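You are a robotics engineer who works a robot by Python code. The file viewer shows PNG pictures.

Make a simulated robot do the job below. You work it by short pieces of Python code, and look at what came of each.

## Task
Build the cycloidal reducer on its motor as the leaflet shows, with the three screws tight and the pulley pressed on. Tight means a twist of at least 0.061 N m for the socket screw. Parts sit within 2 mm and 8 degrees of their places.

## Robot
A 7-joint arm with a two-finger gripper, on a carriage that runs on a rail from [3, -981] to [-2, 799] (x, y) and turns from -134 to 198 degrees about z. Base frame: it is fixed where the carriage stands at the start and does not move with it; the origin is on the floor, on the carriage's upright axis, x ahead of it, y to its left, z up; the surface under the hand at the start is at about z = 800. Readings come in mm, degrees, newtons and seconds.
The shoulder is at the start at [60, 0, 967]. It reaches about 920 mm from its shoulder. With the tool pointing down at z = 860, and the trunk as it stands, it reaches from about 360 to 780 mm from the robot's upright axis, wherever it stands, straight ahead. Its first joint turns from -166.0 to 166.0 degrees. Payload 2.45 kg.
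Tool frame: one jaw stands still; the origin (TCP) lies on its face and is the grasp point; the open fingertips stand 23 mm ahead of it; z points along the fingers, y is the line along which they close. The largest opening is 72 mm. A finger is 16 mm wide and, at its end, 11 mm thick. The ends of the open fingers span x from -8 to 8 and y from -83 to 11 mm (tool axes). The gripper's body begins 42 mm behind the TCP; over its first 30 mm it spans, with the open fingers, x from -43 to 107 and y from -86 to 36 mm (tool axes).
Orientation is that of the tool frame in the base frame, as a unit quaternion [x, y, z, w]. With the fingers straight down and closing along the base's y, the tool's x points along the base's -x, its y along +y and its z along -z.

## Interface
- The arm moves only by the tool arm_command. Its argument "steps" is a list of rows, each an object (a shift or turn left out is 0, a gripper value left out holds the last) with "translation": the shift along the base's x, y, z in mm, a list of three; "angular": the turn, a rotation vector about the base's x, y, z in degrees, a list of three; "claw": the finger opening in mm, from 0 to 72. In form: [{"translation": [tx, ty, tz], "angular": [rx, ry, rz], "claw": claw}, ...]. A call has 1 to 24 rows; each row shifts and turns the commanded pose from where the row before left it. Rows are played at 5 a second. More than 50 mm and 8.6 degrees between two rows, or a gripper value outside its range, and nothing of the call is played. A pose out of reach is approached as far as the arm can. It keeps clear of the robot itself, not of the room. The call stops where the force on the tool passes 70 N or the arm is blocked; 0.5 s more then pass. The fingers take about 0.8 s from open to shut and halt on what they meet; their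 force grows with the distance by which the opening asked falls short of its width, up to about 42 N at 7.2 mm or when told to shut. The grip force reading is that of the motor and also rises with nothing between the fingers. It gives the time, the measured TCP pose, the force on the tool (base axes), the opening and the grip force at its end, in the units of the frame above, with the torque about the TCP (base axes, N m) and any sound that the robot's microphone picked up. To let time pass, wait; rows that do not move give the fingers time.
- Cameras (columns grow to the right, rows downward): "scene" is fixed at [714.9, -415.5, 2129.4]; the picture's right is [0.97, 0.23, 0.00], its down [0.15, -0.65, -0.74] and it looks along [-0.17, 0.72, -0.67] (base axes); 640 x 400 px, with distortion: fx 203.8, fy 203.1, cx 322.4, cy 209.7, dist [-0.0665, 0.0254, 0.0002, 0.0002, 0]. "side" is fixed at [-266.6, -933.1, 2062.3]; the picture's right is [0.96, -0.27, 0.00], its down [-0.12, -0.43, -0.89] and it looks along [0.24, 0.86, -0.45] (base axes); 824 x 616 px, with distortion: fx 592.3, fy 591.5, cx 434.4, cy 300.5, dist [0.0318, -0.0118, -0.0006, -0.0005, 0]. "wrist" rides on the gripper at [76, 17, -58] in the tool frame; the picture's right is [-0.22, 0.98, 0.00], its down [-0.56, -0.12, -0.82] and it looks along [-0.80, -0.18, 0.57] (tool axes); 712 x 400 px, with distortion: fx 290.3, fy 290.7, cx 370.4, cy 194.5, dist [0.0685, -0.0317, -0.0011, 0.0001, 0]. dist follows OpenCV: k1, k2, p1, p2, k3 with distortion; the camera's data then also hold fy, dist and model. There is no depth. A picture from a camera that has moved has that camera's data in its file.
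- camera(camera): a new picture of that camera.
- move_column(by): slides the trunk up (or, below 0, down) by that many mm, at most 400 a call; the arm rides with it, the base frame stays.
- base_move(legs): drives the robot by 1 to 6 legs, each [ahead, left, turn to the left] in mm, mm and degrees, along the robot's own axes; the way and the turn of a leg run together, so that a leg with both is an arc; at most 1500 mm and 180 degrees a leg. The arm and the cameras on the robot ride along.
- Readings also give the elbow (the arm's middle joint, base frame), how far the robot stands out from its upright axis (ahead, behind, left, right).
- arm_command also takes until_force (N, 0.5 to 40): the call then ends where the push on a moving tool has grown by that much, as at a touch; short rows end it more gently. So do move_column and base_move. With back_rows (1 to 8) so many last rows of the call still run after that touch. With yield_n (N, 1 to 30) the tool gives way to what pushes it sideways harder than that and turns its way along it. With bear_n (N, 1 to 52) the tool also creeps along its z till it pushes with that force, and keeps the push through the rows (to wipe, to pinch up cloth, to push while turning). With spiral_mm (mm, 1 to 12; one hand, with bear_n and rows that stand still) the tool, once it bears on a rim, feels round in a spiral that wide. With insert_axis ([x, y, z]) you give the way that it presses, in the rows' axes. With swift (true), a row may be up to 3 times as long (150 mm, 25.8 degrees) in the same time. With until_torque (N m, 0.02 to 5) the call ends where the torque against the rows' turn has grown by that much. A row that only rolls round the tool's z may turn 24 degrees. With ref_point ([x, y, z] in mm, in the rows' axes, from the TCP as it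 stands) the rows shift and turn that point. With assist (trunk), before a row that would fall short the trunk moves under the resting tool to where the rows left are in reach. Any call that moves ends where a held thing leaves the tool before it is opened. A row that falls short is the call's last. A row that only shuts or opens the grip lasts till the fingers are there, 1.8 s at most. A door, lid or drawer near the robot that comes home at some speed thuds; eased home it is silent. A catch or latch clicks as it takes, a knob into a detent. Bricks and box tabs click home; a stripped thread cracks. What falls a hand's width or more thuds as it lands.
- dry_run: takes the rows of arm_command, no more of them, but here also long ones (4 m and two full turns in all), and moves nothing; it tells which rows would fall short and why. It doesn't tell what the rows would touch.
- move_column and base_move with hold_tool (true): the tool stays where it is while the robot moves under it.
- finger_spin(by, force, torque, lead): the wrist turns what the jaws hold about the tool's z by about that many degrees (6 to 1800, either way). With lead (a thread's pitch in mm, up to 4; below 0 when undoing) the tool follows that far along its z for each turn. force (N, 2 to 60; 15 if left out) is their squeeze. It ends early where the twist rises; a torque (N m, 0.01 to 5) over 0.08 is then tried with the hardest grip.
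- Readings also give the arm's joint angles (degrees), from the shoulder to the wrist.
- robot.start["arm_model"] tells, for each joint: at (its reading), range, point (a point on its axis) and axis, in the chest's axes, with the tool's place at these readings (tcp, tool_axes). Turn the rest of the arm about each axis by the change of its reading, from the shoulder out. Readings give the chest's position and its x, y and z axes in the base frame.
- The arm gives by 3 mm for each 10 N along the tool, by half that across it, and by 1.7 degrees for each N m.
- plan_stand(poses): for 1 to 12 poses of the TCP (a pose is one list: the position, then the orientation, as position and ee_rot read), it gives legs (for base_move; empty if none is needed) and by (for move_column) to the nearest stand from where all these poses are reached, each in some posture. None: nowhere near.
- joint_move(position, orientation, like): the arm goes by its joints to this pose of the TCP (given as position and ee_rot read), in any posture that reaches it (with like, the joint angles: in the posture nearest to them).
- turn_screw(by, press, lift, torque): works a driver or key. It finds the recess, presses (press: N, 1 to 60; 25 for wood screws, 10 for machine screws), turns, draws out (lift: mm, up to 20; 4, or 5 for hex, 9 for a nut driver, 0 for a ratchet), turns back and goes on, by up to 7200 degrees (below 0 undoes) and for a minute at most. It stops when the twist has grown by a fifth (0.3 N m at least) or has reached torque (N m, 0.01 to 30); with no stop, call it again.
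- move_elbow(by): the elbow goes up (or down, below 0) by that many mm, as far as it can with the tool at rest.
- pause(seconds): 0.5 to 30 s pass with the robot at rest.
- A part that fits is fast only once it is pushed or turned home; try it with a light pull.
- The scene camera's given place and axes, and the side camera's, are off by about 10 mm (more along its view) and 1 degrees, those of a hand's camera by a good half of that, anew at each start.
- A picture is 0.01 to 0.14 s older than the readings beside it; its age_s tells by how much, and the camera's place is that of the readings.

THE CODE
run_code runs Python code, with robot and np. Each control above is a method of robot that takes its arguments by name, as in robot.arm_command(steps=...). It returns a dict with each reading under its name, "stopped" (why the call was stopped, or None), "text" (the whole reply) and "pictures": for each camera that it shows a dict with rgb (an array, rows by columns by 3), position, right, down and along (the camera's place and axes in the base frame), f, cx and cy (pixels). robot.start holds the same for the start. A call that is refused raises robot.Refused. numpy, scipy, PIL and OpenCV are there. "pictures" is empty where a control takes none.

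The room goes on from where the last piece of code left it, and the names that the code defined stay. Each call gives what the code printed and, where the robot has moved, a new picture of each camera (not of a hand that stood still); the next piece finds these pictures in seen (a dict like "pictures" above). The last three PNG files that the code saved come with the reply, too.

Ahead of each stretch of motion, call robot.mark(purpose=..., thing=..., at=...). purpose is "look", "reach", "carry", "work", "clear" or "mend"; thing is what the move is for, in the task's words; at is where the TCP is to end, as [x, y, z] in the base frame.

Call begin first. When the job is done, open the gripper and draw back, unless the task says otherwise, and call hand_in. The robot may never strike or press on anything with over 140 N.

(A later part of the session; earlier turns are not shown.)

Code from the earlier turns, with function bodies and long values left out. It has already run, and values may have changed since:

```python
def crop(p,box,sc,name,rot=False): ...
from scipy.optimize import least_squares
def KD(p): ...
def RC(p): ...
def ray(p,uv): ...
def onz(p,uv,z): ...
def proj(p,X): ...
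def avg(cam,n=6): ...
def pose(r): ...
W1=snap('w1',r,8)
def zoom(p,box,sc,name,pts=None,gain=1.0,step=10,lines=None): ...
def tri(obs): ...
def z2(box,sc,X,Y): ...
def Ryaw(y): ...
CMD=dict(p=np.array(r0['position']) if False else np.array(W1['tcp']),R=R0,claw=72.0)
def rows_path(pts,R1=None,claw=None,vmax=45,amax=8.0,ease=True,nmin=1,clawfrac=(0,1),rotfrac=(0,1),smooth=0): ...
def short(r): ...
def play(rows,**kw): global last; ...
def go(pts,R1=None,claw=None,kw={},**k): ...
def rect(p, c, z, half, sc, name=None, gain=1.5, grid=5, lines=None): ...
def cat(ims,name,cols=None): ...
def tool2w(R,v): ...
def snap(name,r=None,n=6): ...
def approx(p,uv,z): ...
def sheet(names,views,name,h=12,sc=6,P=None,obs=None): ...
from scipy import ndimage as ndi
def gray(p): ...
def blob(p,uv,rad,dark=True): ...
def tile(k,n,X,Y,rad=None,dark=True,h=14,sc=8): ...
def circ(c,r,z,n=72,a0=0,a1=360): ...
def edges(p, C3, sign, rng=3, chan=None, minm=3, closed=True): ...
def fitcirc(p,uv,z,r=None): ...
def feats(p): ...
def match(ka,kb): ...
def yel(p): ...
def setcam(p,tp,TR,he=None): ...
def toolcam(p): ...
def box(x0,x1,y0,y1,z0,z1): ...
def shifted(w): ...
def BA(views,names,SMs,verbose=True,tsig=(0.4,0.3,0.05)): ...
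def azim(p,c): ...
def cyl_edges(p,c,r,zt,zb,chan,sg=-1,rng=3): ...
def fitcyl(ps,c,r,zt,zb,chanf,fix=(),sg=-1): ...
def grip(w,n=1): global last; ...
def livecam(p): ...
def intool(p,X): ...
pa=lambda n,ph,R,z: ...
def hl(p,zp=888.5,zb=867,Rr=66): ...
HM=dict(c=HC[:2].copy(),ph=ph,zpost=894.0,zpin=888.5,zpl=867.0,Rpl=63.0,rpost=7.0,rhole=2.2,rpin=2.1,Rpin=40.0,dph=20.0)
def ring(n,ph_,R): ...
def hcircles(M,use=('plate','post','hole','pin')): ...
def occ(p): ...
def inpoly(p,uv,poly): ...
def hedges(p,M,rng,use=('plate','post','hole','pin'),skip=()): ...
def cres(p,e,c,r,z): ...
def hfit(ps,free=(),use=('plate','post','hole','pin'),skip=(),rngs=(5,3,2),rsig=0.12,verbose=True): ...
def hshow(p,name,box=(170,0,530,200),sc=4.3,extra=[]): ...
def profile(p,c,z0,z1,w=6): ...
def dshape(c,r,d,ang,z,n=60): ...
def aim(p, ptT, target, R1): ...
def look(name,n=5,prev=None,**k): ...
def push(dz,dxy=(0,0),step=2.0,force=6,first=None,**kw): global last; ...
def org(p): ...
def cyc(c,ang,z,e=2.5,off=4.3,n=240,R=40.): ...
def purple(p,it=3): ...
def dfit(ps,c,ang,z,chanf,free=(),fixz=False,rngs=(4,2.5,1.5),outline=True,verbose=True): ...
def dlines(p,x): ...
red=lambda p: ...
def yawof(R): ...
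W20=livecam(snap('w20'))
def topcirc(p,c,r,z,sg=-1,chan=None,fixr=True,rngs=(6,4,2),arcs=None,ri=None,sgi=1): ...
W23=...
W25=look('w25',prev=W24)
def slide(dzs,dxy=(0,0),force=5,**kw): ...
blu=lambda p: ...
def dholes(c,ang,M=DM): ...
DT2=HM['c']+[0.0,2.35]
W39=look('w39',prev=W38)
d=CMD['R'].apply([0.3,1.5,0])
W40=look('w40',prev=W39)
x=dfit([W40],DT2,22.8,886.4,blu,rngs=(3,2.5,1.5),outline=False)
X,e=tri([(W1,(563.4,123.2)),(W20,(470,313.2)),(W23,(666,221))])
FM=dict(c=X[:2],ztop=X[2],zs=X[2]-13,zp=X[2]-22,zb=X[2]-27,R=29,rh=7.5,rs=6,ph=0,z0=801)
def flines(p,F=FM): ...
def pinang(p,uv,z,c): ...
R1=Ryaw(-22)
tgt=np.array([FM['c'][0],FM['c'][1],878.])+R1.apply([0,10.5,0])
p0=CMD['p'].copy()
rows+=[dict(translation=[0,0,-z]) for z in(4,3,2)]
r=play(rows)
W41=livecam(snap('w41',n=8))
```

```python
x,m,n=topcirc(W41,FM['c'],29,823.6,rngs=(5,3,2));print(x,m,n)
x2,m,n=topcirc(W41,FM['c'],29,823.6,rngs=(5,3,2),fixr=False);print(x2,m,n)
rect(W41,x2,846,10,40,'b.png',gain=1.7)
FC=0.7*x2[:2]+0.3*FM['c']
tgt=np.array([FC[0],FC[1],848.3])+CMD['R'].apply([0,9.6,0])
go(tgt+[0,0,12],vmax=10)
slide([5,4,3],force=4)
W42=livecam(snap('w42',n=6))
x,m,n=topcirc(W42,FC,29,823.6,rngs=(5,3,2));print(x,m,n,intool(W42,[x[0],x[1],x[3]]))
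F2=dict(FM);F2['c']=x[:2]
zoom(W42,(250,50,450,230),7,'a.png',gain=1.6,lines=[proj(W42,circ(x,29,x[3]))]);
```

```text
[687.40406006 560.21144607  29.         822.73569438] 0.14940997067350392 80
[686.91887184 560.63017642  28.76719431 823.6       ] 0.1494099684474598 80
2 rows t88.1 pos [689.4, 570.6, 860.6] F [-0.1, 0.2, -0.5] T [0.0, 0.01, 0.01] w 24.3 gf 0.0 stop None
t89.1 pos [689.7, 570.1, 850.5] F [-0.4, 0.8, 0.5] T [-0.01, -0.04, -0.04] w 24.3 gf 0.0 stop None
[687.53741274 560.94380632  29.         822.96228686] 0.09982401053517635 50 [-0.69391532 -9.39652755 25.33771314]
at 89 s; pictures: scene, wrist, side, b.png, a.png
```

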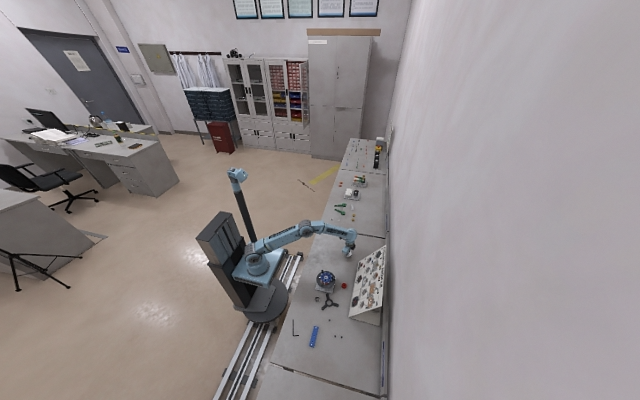

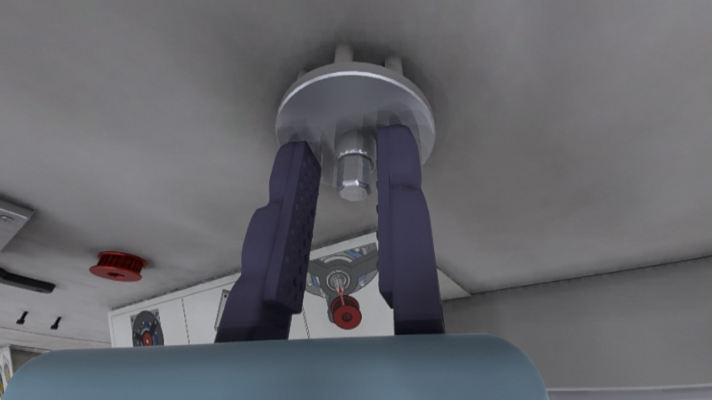

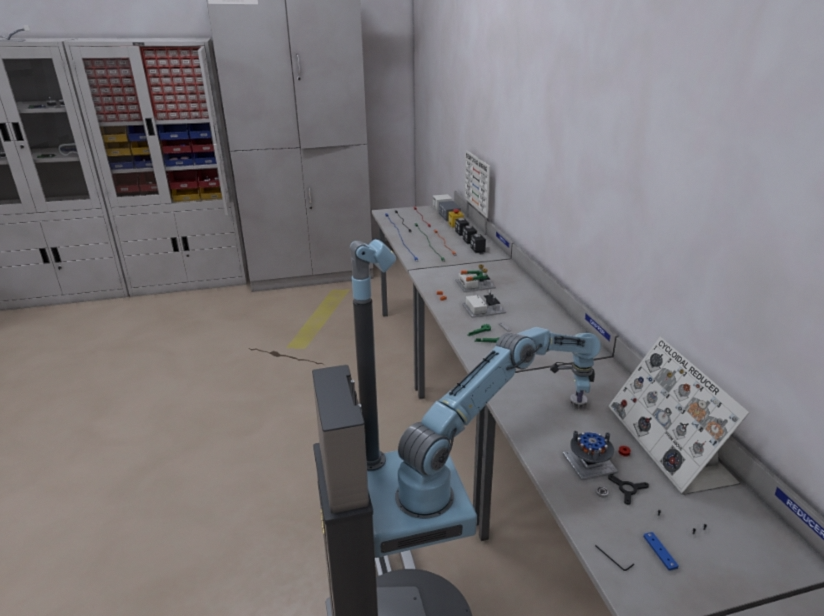

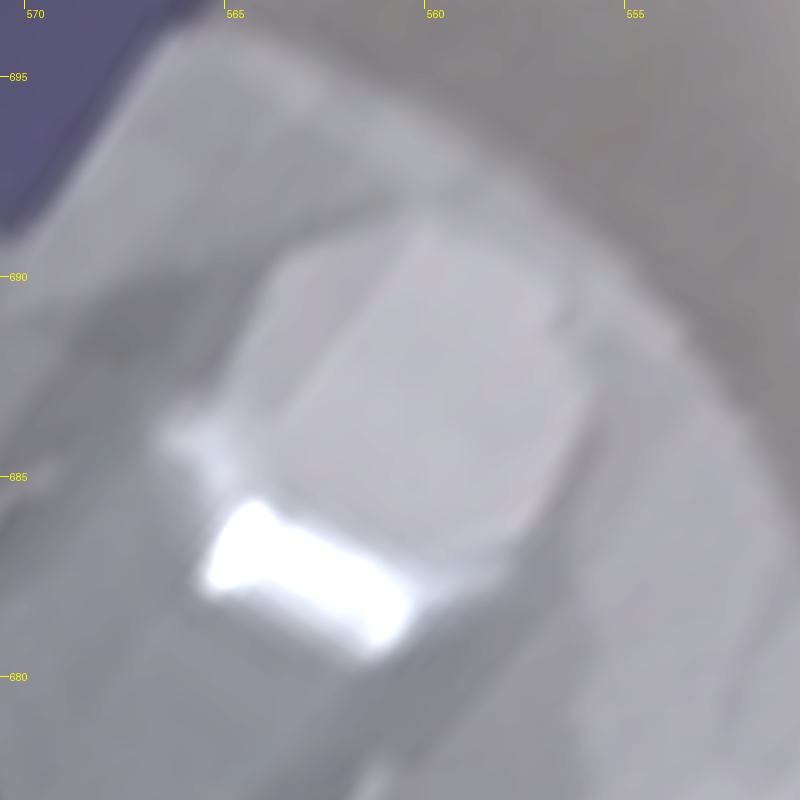

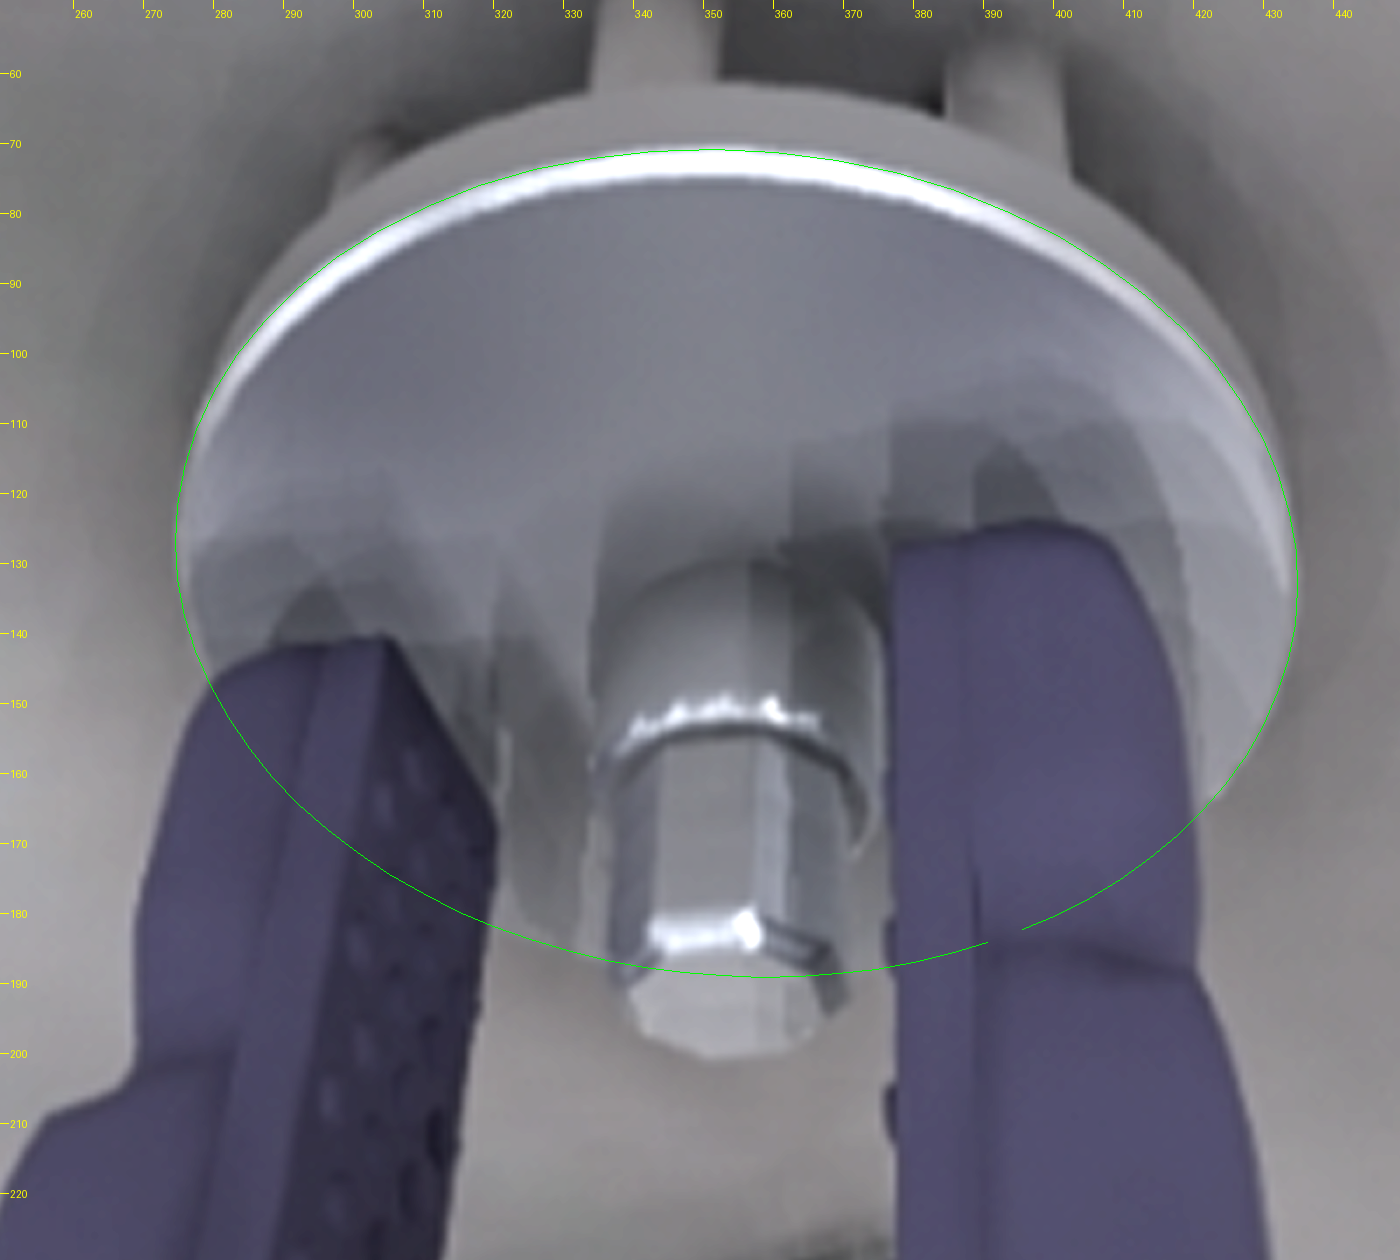

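```python
d=CMD['R'].apply([-0.5,-1.0,0])
play([dict(translation=[float(v) for v in d],claw=18.5),dict(claw=18.5)]);CMD['p']=CMD['p']+d
r=grip(7,2)
W43=livecam(snap('w43',n=8))
c=W43['tp']+W43['TR'].apply([-0.2,-7,25.3])
x,m,n=topcirc(W43,c,29,c[2],rngs=(5,3,2));fT=intool(W43,[x[0],x[1],x[3]]);print(x,m,n,fT)
def pinphase(p,c,zb,ph0,z1=5,z2=11,show=None):
    out=[]
    for i in range(8):
        a=np.radians(ph0+45*i);q=np.array(c[:2])+23*np.array([np.cos(a),np.sin(a)])
        if np.cos(a-np.radians(azim(p,c)))>-0.55: continue
        ss,pr,az=profile(p,q,zb-z2,zb-z1,w=5);d=np.abs(np.gradient(ndi.gaussian_filter1d(pr,2)))
        L=(ss>-4.3)&(ss<-1.8);Rr=(ss>1.8)&(ss<4.3);l=ss[L][np.argmax(d[L])];r_=ss[Rr][np.argmax(d[Rr])]
        lat=np.array([-np.sin(np.radians(az)),np.cos(np.radians(az))]);tg=np.array([-np.sin(a),np.cos(a)])
        out.append((round((ph0+45*i)%360,1),round(l,2),round(r_,2),round(np.degrees((l+r_)/2/(lat@tg)/23),2)))
    return out
print(pinphase(W43,x,x[3]-4.5,19,9,14))
F2=dict(FM);F2.update(c=x[:2],zp=x[3],zb=x[3]-4,z0=x[3]-22,ph=19,zs=x[3]+9,ztop=x[3]+22.5)
zoom(W43,(260,25,450,210),7,'a.png',gain=1.6,lines=flines(W43,F2));
```

```text
t90.7 pos [690.0, 568.6, 848.8] F [-0.7, -0.7, -0.5] T [-0.05, -0.01, 0.01] w 13.9 gf 30.7 stop None
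[688.08985845 562.07203151  29.         822.91757427] 0.1148265959108074 58 [-0.28349346 -7.14350556 25.38242573]
[(109, np.float64(-3.8), np.float64(2.85), np.float64(1.69)), (154, np.float64(-3.3), np.float64(2.65), np.float64(0.85))]
at 91 s; pictures: scene, wrist, side, a.png
```

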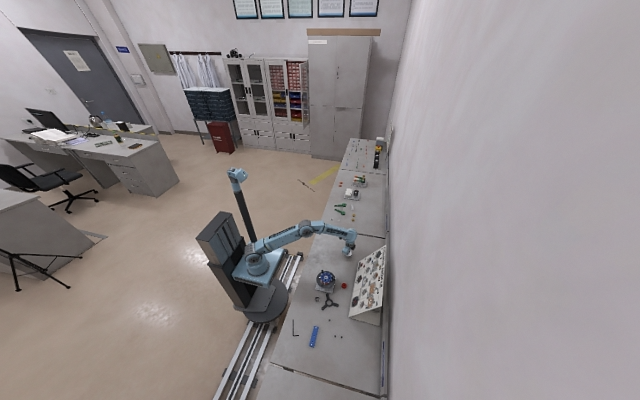

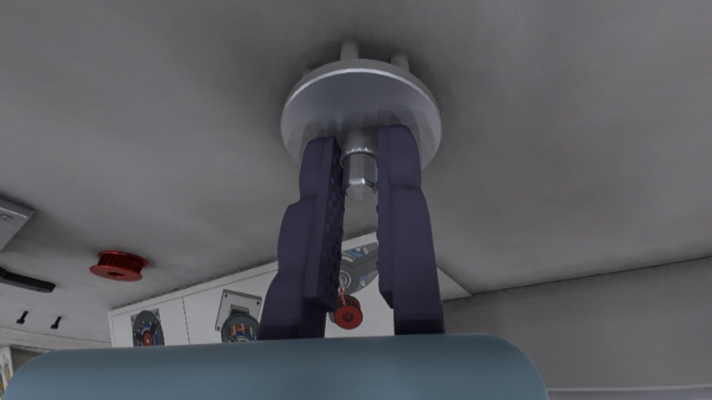

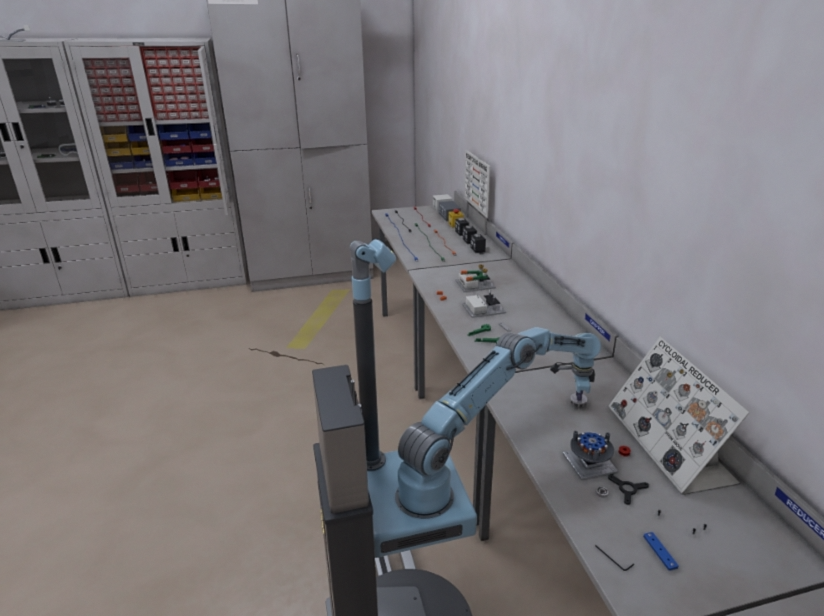

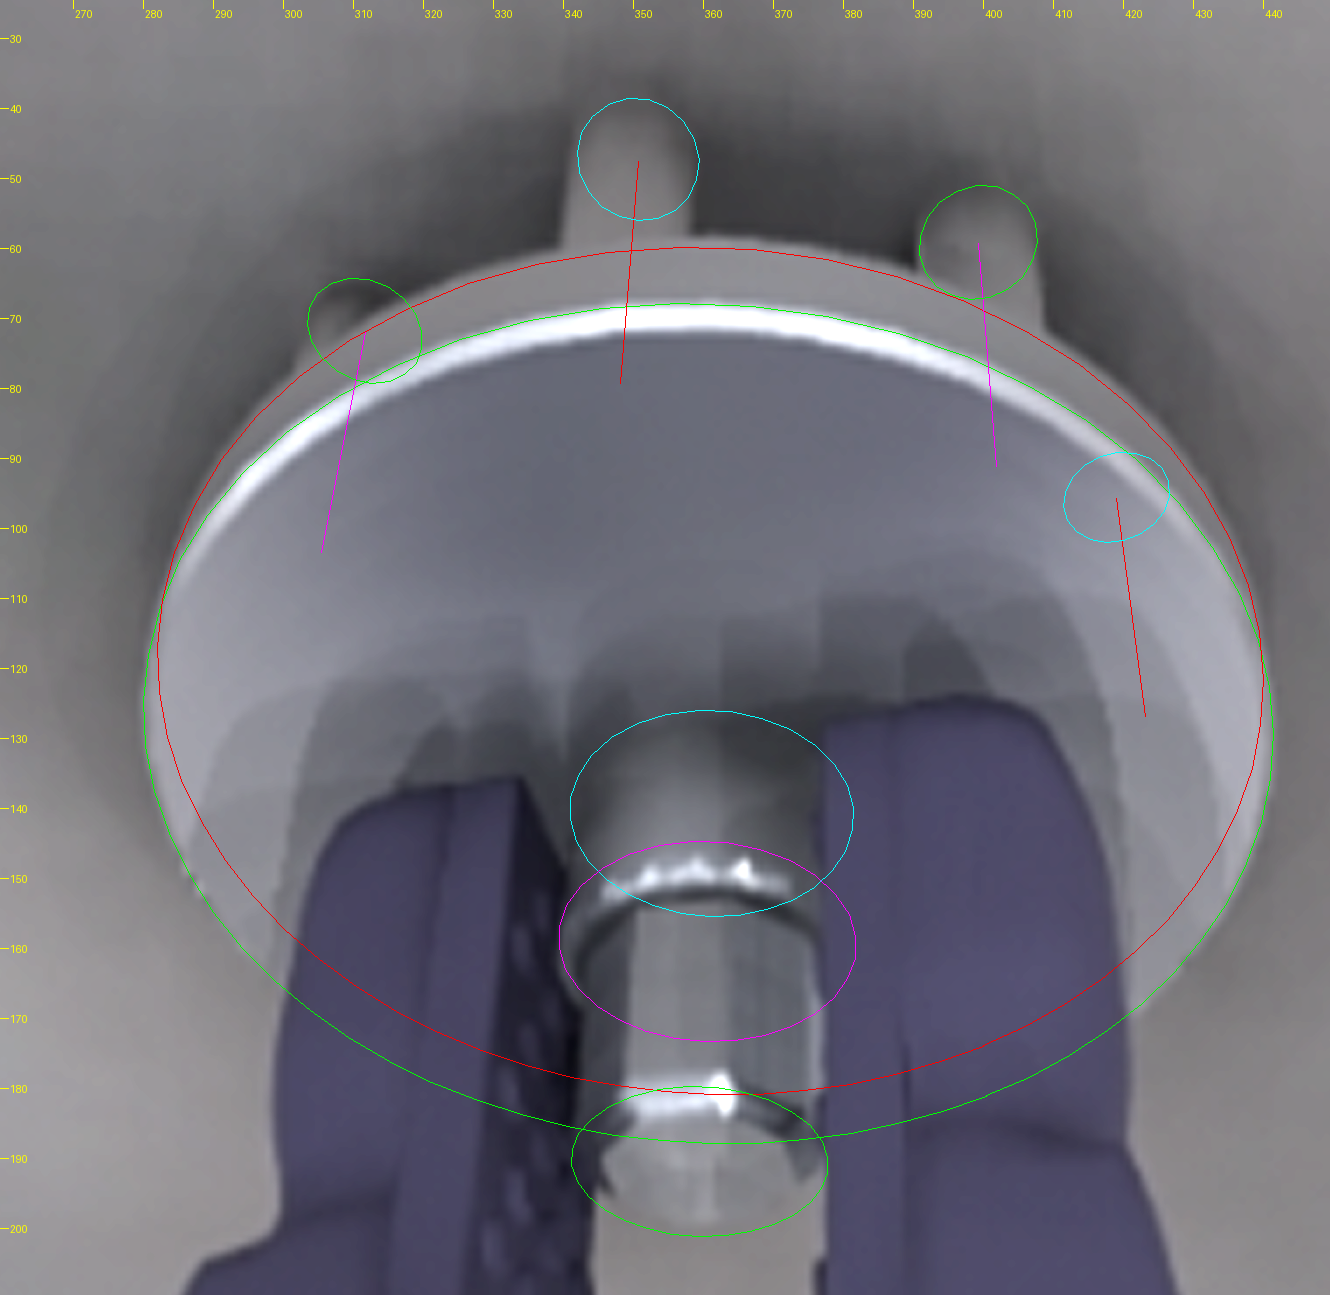

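```python
fA=19.85-yawof(CMD['R'])
R1=Ryaw(-0.3-fA)
DEV=np.array([-0.2,0.1,1.2])
fB=fT+[0,0,22.2]
tgt=np.r_[HM['c'],892.]-R1.apply(fB)-DEV;print(tgt)
robot.mark(purpose='carry',thing='output flange',at=[float(tgt[0]),float(tgt[1]),917.])
p0=CMD['p'].copy()
rows,p1,_=rows_path([p0+[-8,-10,80],[tgt[0]+25,tgt[1]+65,968],tgt+[0,0,13]],R1,smooth=50,vmax=36,rotfrac=(0.1,0.9))
rows+=[dict(translation=[0,0,-z]) for z in(4.5,4,3,1.5)]
r=play(rows);CMD['p']=tgt;CMD['R']=R1;print(len(rows),short(r))
W44=look('w44',n=8,use=('plate','post','hole'))
c=W44['tp']+W44['TR'].apply(fT);print(c-np.r_[HM['c'],0],yawof(W44['TR'])+fA)
def flm(p,ph=None):
    c=p['tp']+p['TR'].apply(fT);F=dict(FM);F.update(c=c[:2],zp=c[2],zb=c[2]-4.5,z0=c[2]-22.2,ph=yawof(p['TR'])+fA,zs=c[2]+10,ztop=c[2]+22.5);return flines(p,F)
print(pinphase(W44,c,c[2]-4.5,yawof(W44['TR'])+fA,9,14))
hshow(W44,'a.png',box=(170,0,550,220),sc=4.1,extra=flm(W44))
zoom(W44,(270,0,450,110),8.5,'b.png',gain=1.8);
```

```text
[581.62543418 286.15654481 938.38242573]
16 t94.2 pos [582.0, 285.0, 939.6] F [-0.8, 0.1, 0.3] T [0.01, -0.01, -0.05] w 13.9 gf 30.8 stop None
dev [-0.12 -0.25  1.76  0.    0.05  0.08] sd [0.15 0.13 0.07] plate:50/0.19 post0:28/0.11 hole0:20/0.20 post2:26/0.17 hole2:20/0.18
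[  0.06253414  -0.35784906 914.76402279] -0.21509994308460278
[(np.float64(89.8), np.float64(-3.55), np.float64(3.05), np.float64(0.87)), (np.float64(134.8), np.float64(-3.0), np.float64(3.85), np.float64(-1.11))]
at 94 s; pictures: scene, wrist, side, a.png, b.png
```

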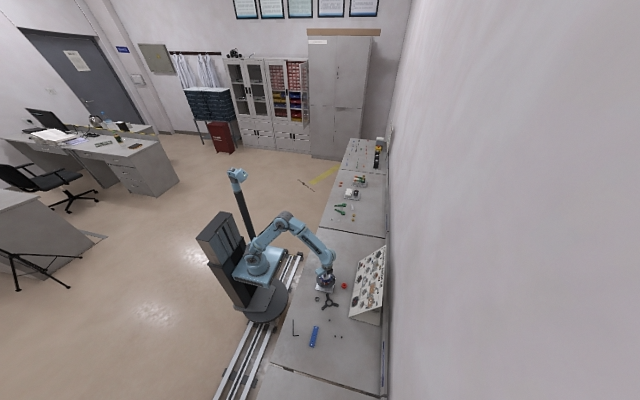

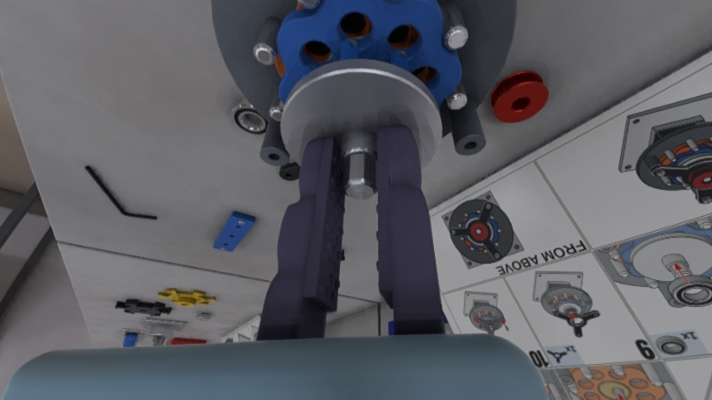

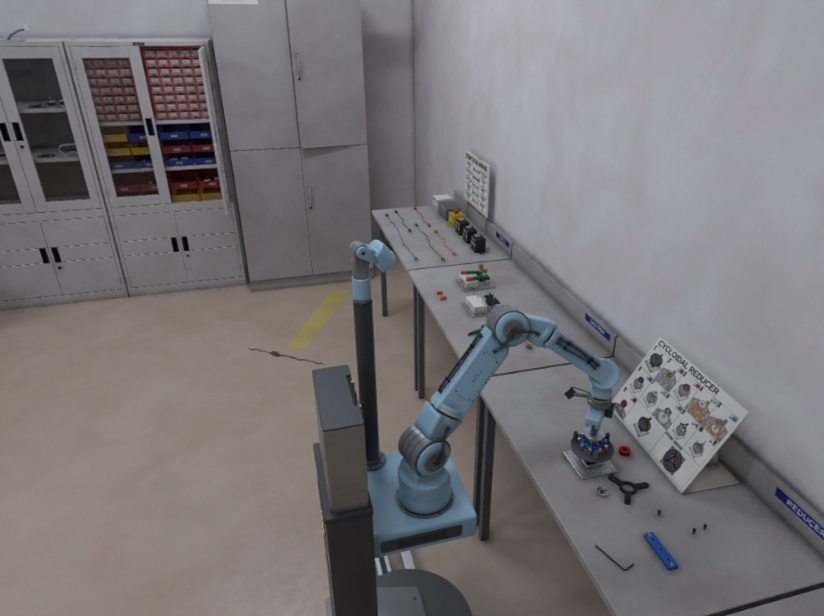

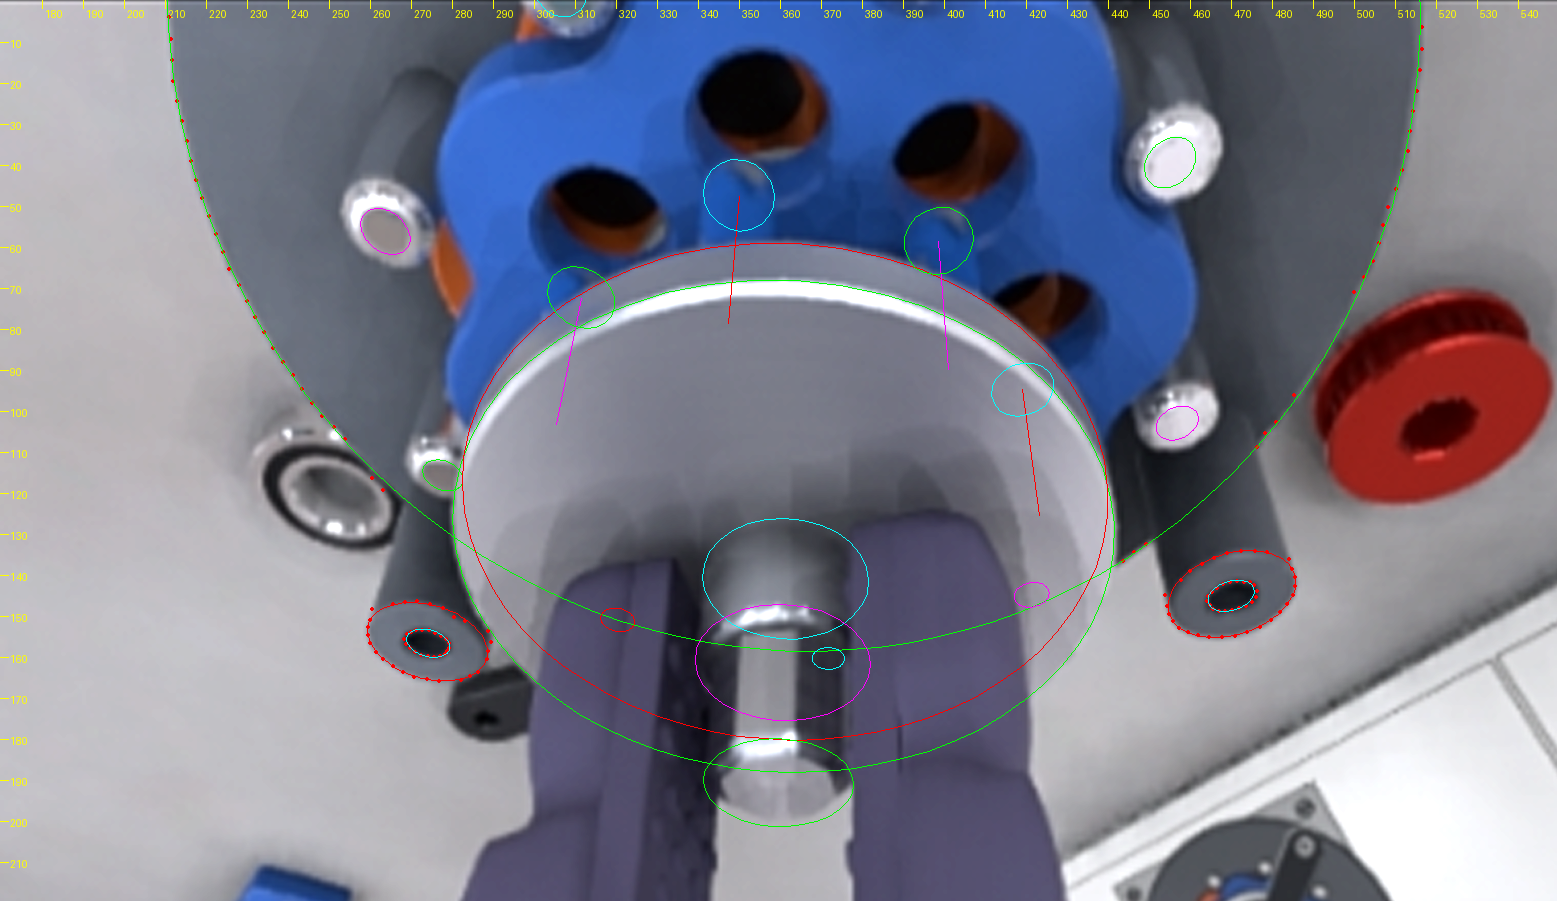

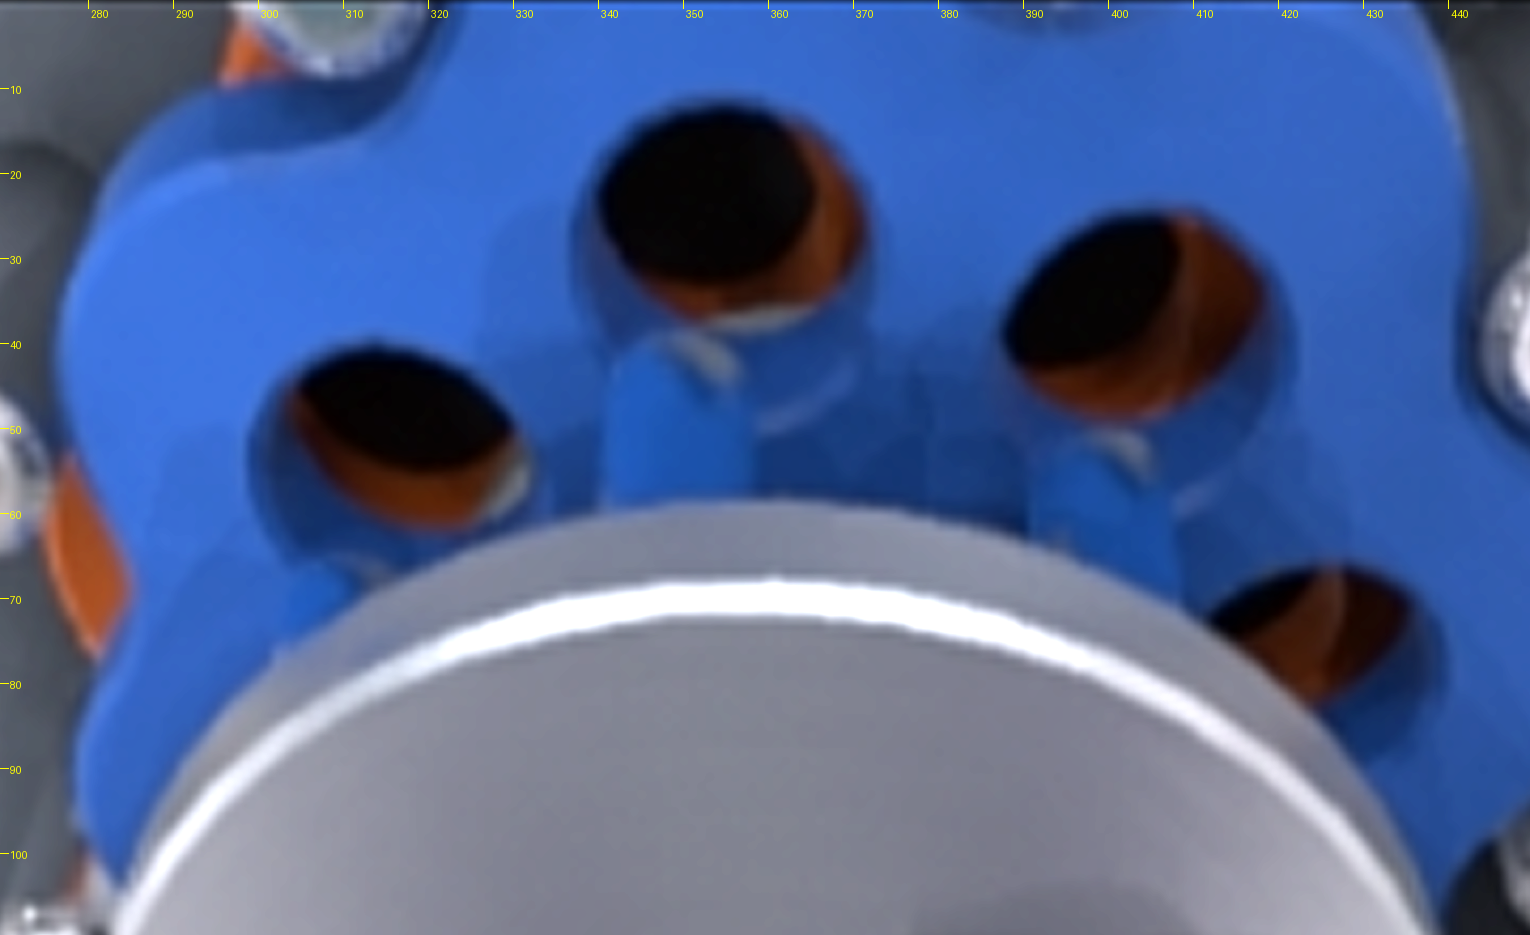

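```python
r=slide([2,2,1.5,1.2,1.2,1.5,2,2,2,1.2,1.2,1.5,1.5,1.2,1,1],(-0.05,0.35),force=5)
W45=look('w45',n=5,prev=W44,use=('plate','post','hole'))
c=W45['tp']+W45['TR'].apply(fT);print(c-np.r_[HM['c'],0],yawof(W45['TR'])+fA)
hshow(W45,'a.png',box=(170,0,550,240),sc=4.1,extra=flm(W45))
```

```text
t97.6 pos [582.3, 285.6, 918.0] F [0.5, 0.7, 2.2] T [-0.03, 0.02, -0.01] w 13.9 gf 30.7 stop None
dev [ 0.44 -0.33  3.   -0.01  0.13  0.16] sd [0.11 0.09 0.05] plate:69/0.21 post0:29/0.15 hole0:20/0.09 post2:29/0.20 hole2:20/0.22
[  0.54561175  -0.09383142 892.01239319] -0.14443131409093013
at 98 s; pictures: scene, wrist, side, a.png
```

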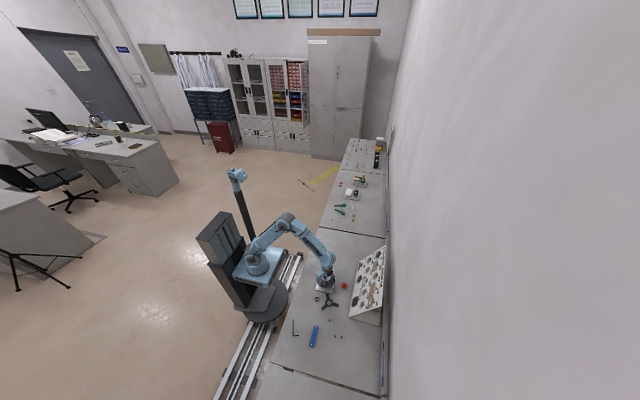

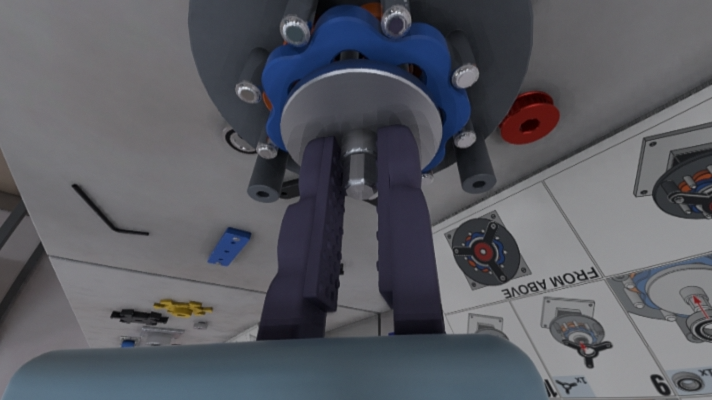

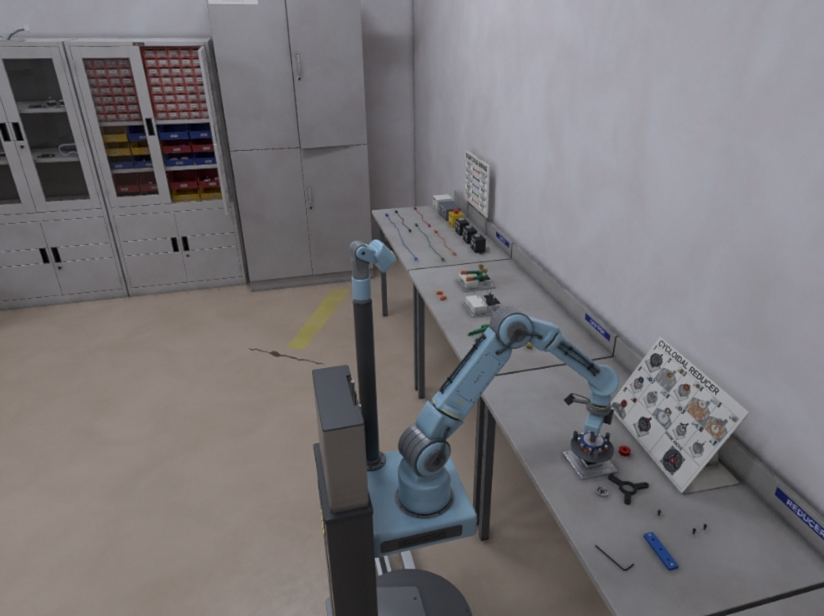

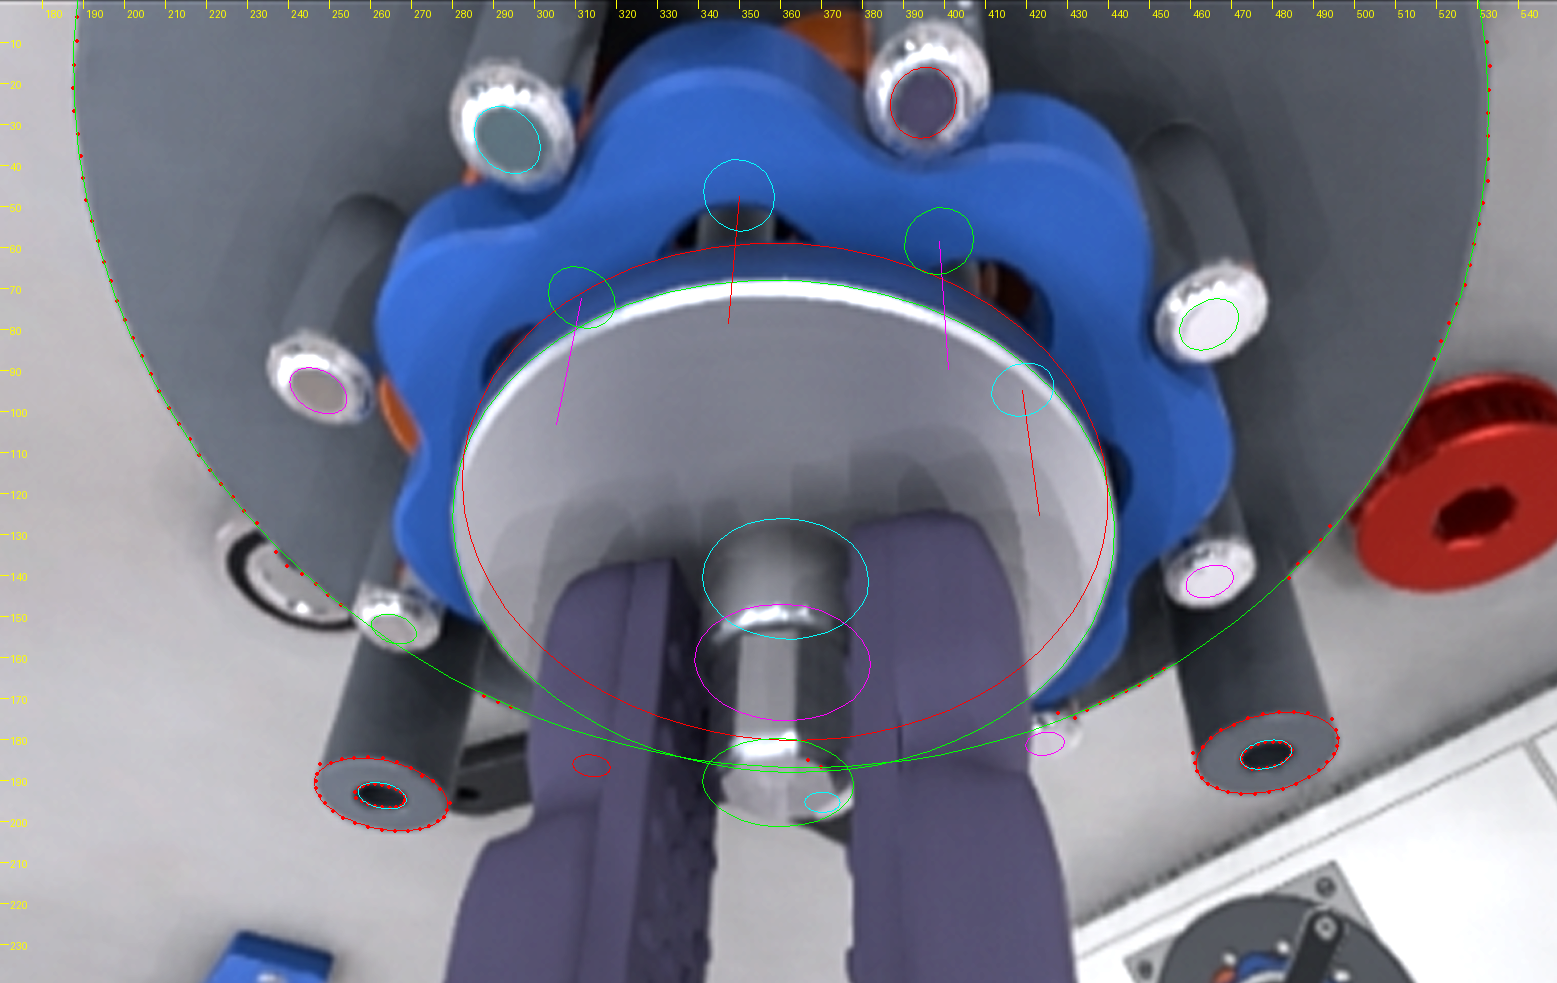

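```python
robot.mark(purpose='clear',thing='output flange',at=[582,286,945])
p0=CMD['p'].copy();sh=CMD['R'].apply([0,1.4,0])
play([dict(translation=[0,0,0.6],claw=21.),dict(translation=[sh[0],sh[1],0.4])]);CMD['p']=p0+sh+[0,0,1]
p0=CMD['p'].copy()
R1=Ryaw(77)
BC=np.array([549.5,159.7])
tgt=np.r_[BC,851.]+R1.apply([0,19,0])
rows1,p1,_=rows_path([p0+[0,0,30]],vmax=12,ease=False)
play(rows1);CMD['p']=p1
W46=look('w46',n=5,prev=W45,use=('plate','post','hole'))
x,m,n=topcirc(W46,HM['c'],29,892.0,sg=0,rngs=(3,2));print(x[:2]-HM['c'],x[3],m,n)
rect(W46,HM['c'],914.6,10,40,'b.png',gain=1.7)
robot.mark(purpose='reach',thing='ball bearing',at=[float(tgt[0]),float(tgt[1]),825])
rows,p1,_=rows_path([p1+[-8,-25,6],[tgt[0],tgt[1]-4,935],tgt+[0,0,9]],R1,claw=40,smooth=40,vmax=30,rotfrac=(0.0,0.72),clawfrac=(0.1,1))
rows+=[dict(translation=[0,0,-z]) for z in(4,3,2)]
r=play(rows);CMD['p']=tgt;CMD['R']=R1;CMD['claw']=40;print(len(rows),short(r))
W47=livecam(snap('w47',n=6))
def bearfit(p,c,z,rngs=(5,3,2)):
    x=np.array([c[0],c[1],z],float);mk=purple(p)
    ok=lambda e:e[~mk[e[:,1].round().astype(int),e[:,0].round().astype(int)]] if len(e) else e
    for rng in rngs:
        E=[(r_,ok(edges(p,circ(x,r_,x[2],60),sg,rng,minm=10)[0])) for r_,sg in((BR[0],1),(BR[1],-1))]
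        o=least_squares(lambda a:np.concatenate([cres(p,e,a[:2],r_+k*a[3],a[2]) for (r_,e),k in zip(E,(1,-1))]),np.r_[x,0],loss='soft_l1',f_scale=0.25,x_scale='jac');x=o.x[:3]
    print('bearing',o.x.round(2),'res %.2f'%np.median(np.abs(o.fun)),len(o.fun));return x
BR=(13.35,10.3)
x=bearfit(W47,BC,809.8);print(intool(W47,x))
zoom(W47,(270,50,430,170),8,'a.png',gain=1.5,lines=[proj(W47,circ(x,r_,x[2])) for r_ in(13.35,10.3,16,7.5)]);
```

```text
dev [-0.19 -0.46  1.92  0.06 -0.01 -0.02] sd [0.16 0.13 0.07] plate:71/0.15 post0:28/0.09 hole0:20/0.12 post2:21/0.12 hole2:20/0.12
[-0.06276176 -0.35166287] 892.0724672574988 0.08279335815973929 81
26 t105.4 pos [531.2, 163.4, 852.4] F [0.3, 0.1, 0.4] T [0.02, 0.01, 0.0] w 39.4 gf 0.1 stop None
bearing [550.16 159.76 808.23   0.06] res 0.06 114
[ -0.21190079 -19.63073201  42.77049235]
at 105 s; pictures: scene, wrist, side, b.png, a.png
```

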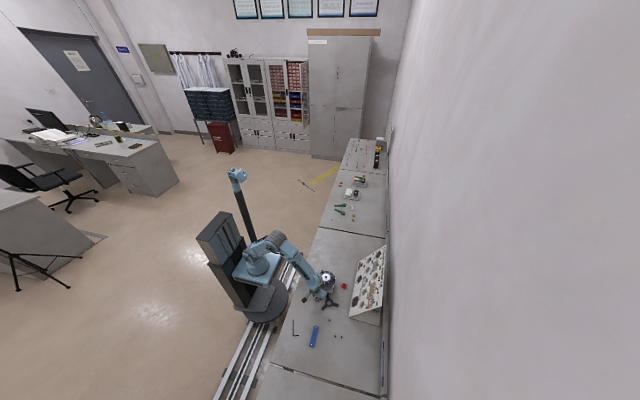

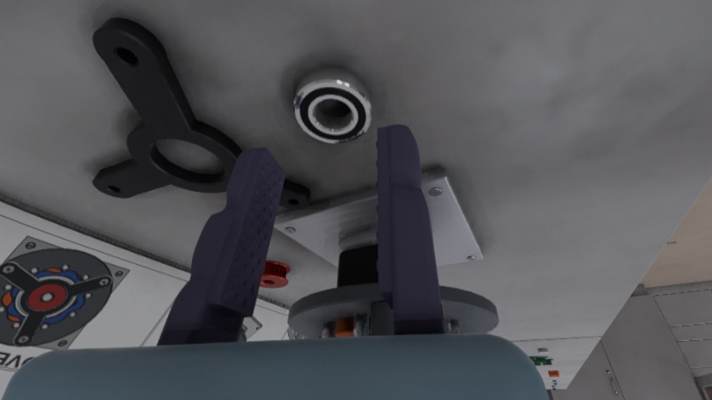

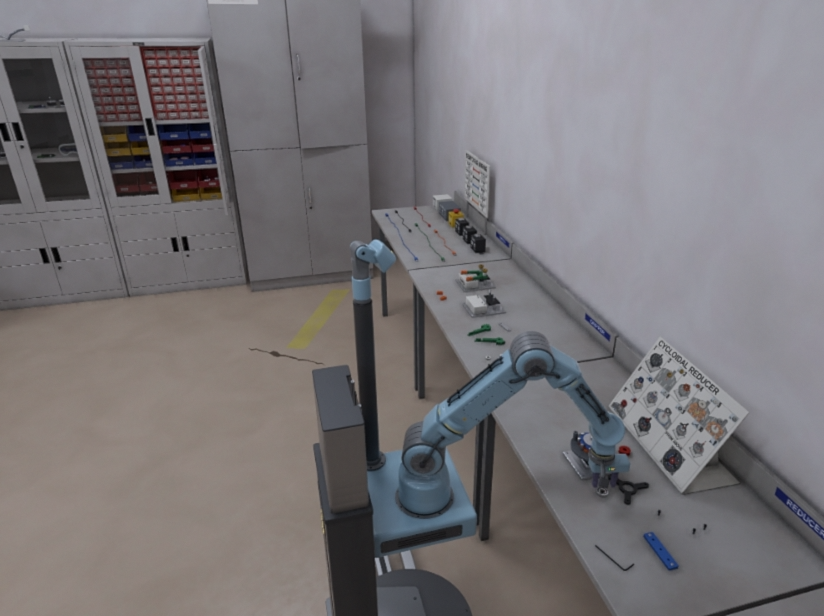

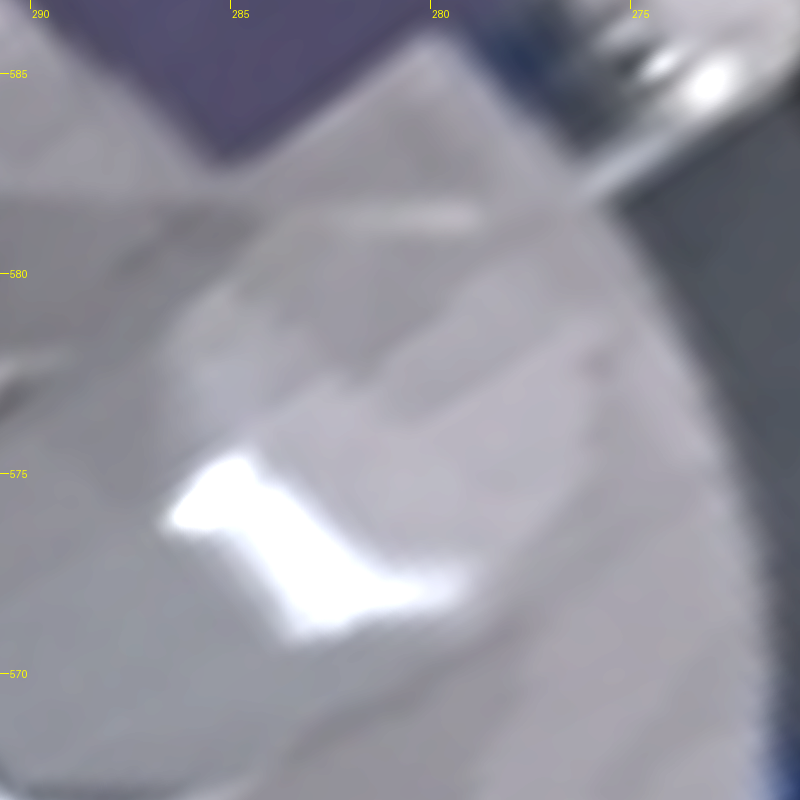

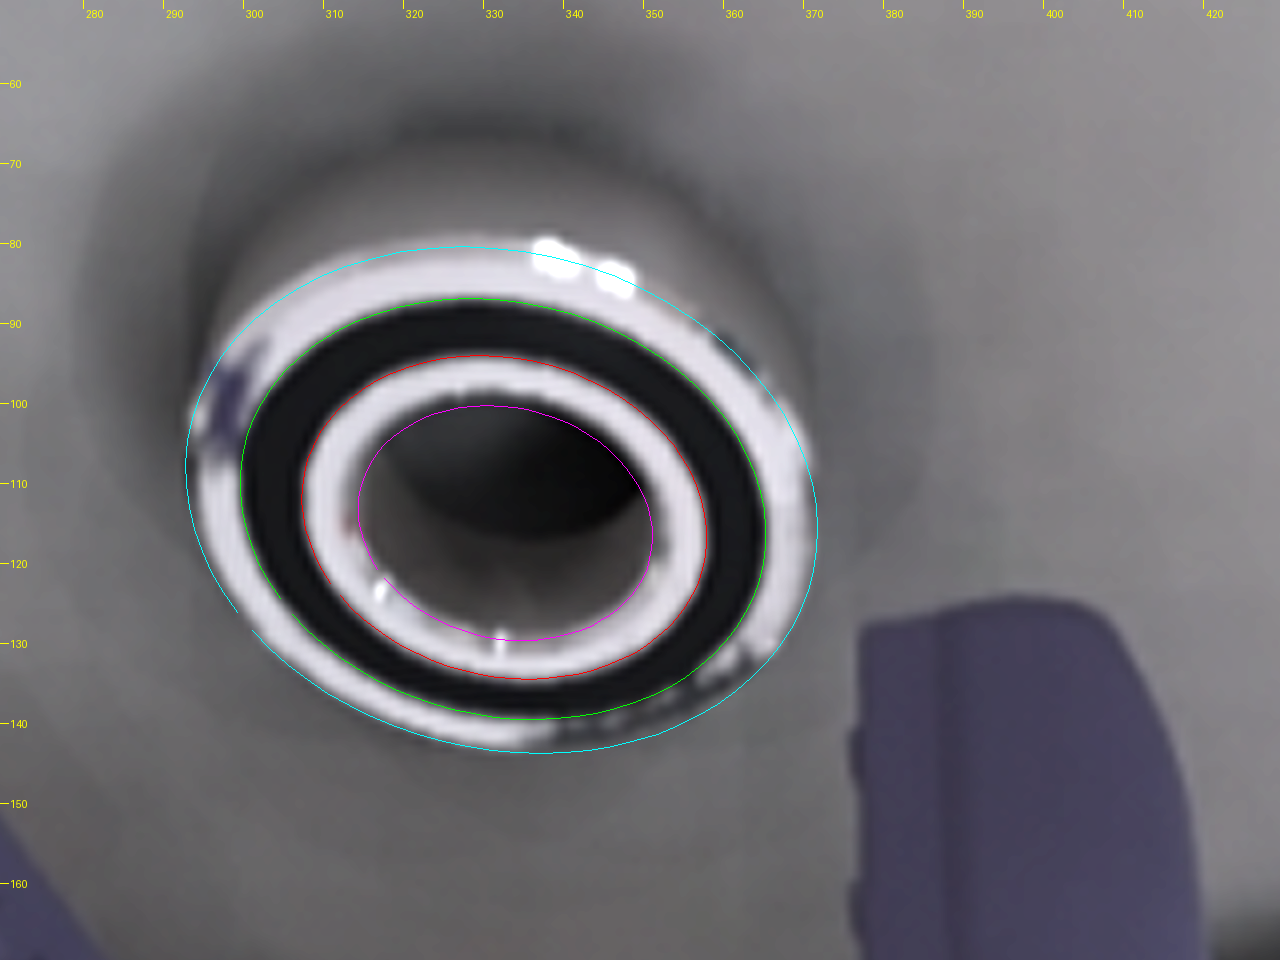

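```python
tgt=np.array([549.9,159.7,CMD['p'][2]-27.2])+CMD['R'].apply([0,18.0,0])
go(tgt+[0,0,8],vmax=10)
r=slide([4,2.5,1.5],force=4)
assert not r['stopped']
W48=livecam(snap('w48',n=3));x=bearfit(W48,x,x[2]);print(intool(W48,x))
play([dict(claw=34.5)]);r=grip(24,2)
W49=livecam(snap('w49',n=6));c=W49['tp']+W49['TR'].apply([intool(W48,x)[0],-15.6,intool(W48,x)[2]]);x=bearfit(W49,c,c[2]);bT=intool(W49,x);print(bT)
zoom(W49,(270,90,430,210),8,'a.png',gain=1.5,lines=[proj(W49,circ(x,r_,x[2])) for r_ in(13.35,10.3,16,7.5)]);
```

```text
2 rows t106.2 pos [531.4, 163.9, 832.3] F [0.0, -0.3, 0.3] T [0.01, 0.0, 0.0] w 39.4 gf 0.1 stop None
t107.1 pos [532.7, 165.0, 824.7] F [0.4, 0.1, -0.5] T [0.02, 0.02, -0.01] w 39.4 gf 0.1 stop None
bearing [549.96 159.24 808.7    0.06] res 0.08 113
[  0.43294442 -18.1617589   15.09897446]
t108.9 pos [532.9, 164.7, 824.9] F [0.0, -0.9, 0.0] T [0.04, 0.03, 0.01] w 30.1 gf 32.9 stop None
bearing [547.58 160.37 808.32   0.04] res 0.08 99
[ -0.12878589 -15.58972227  15.48096983]
at 109 s; pictures: scene, wrist, side, a.png
```

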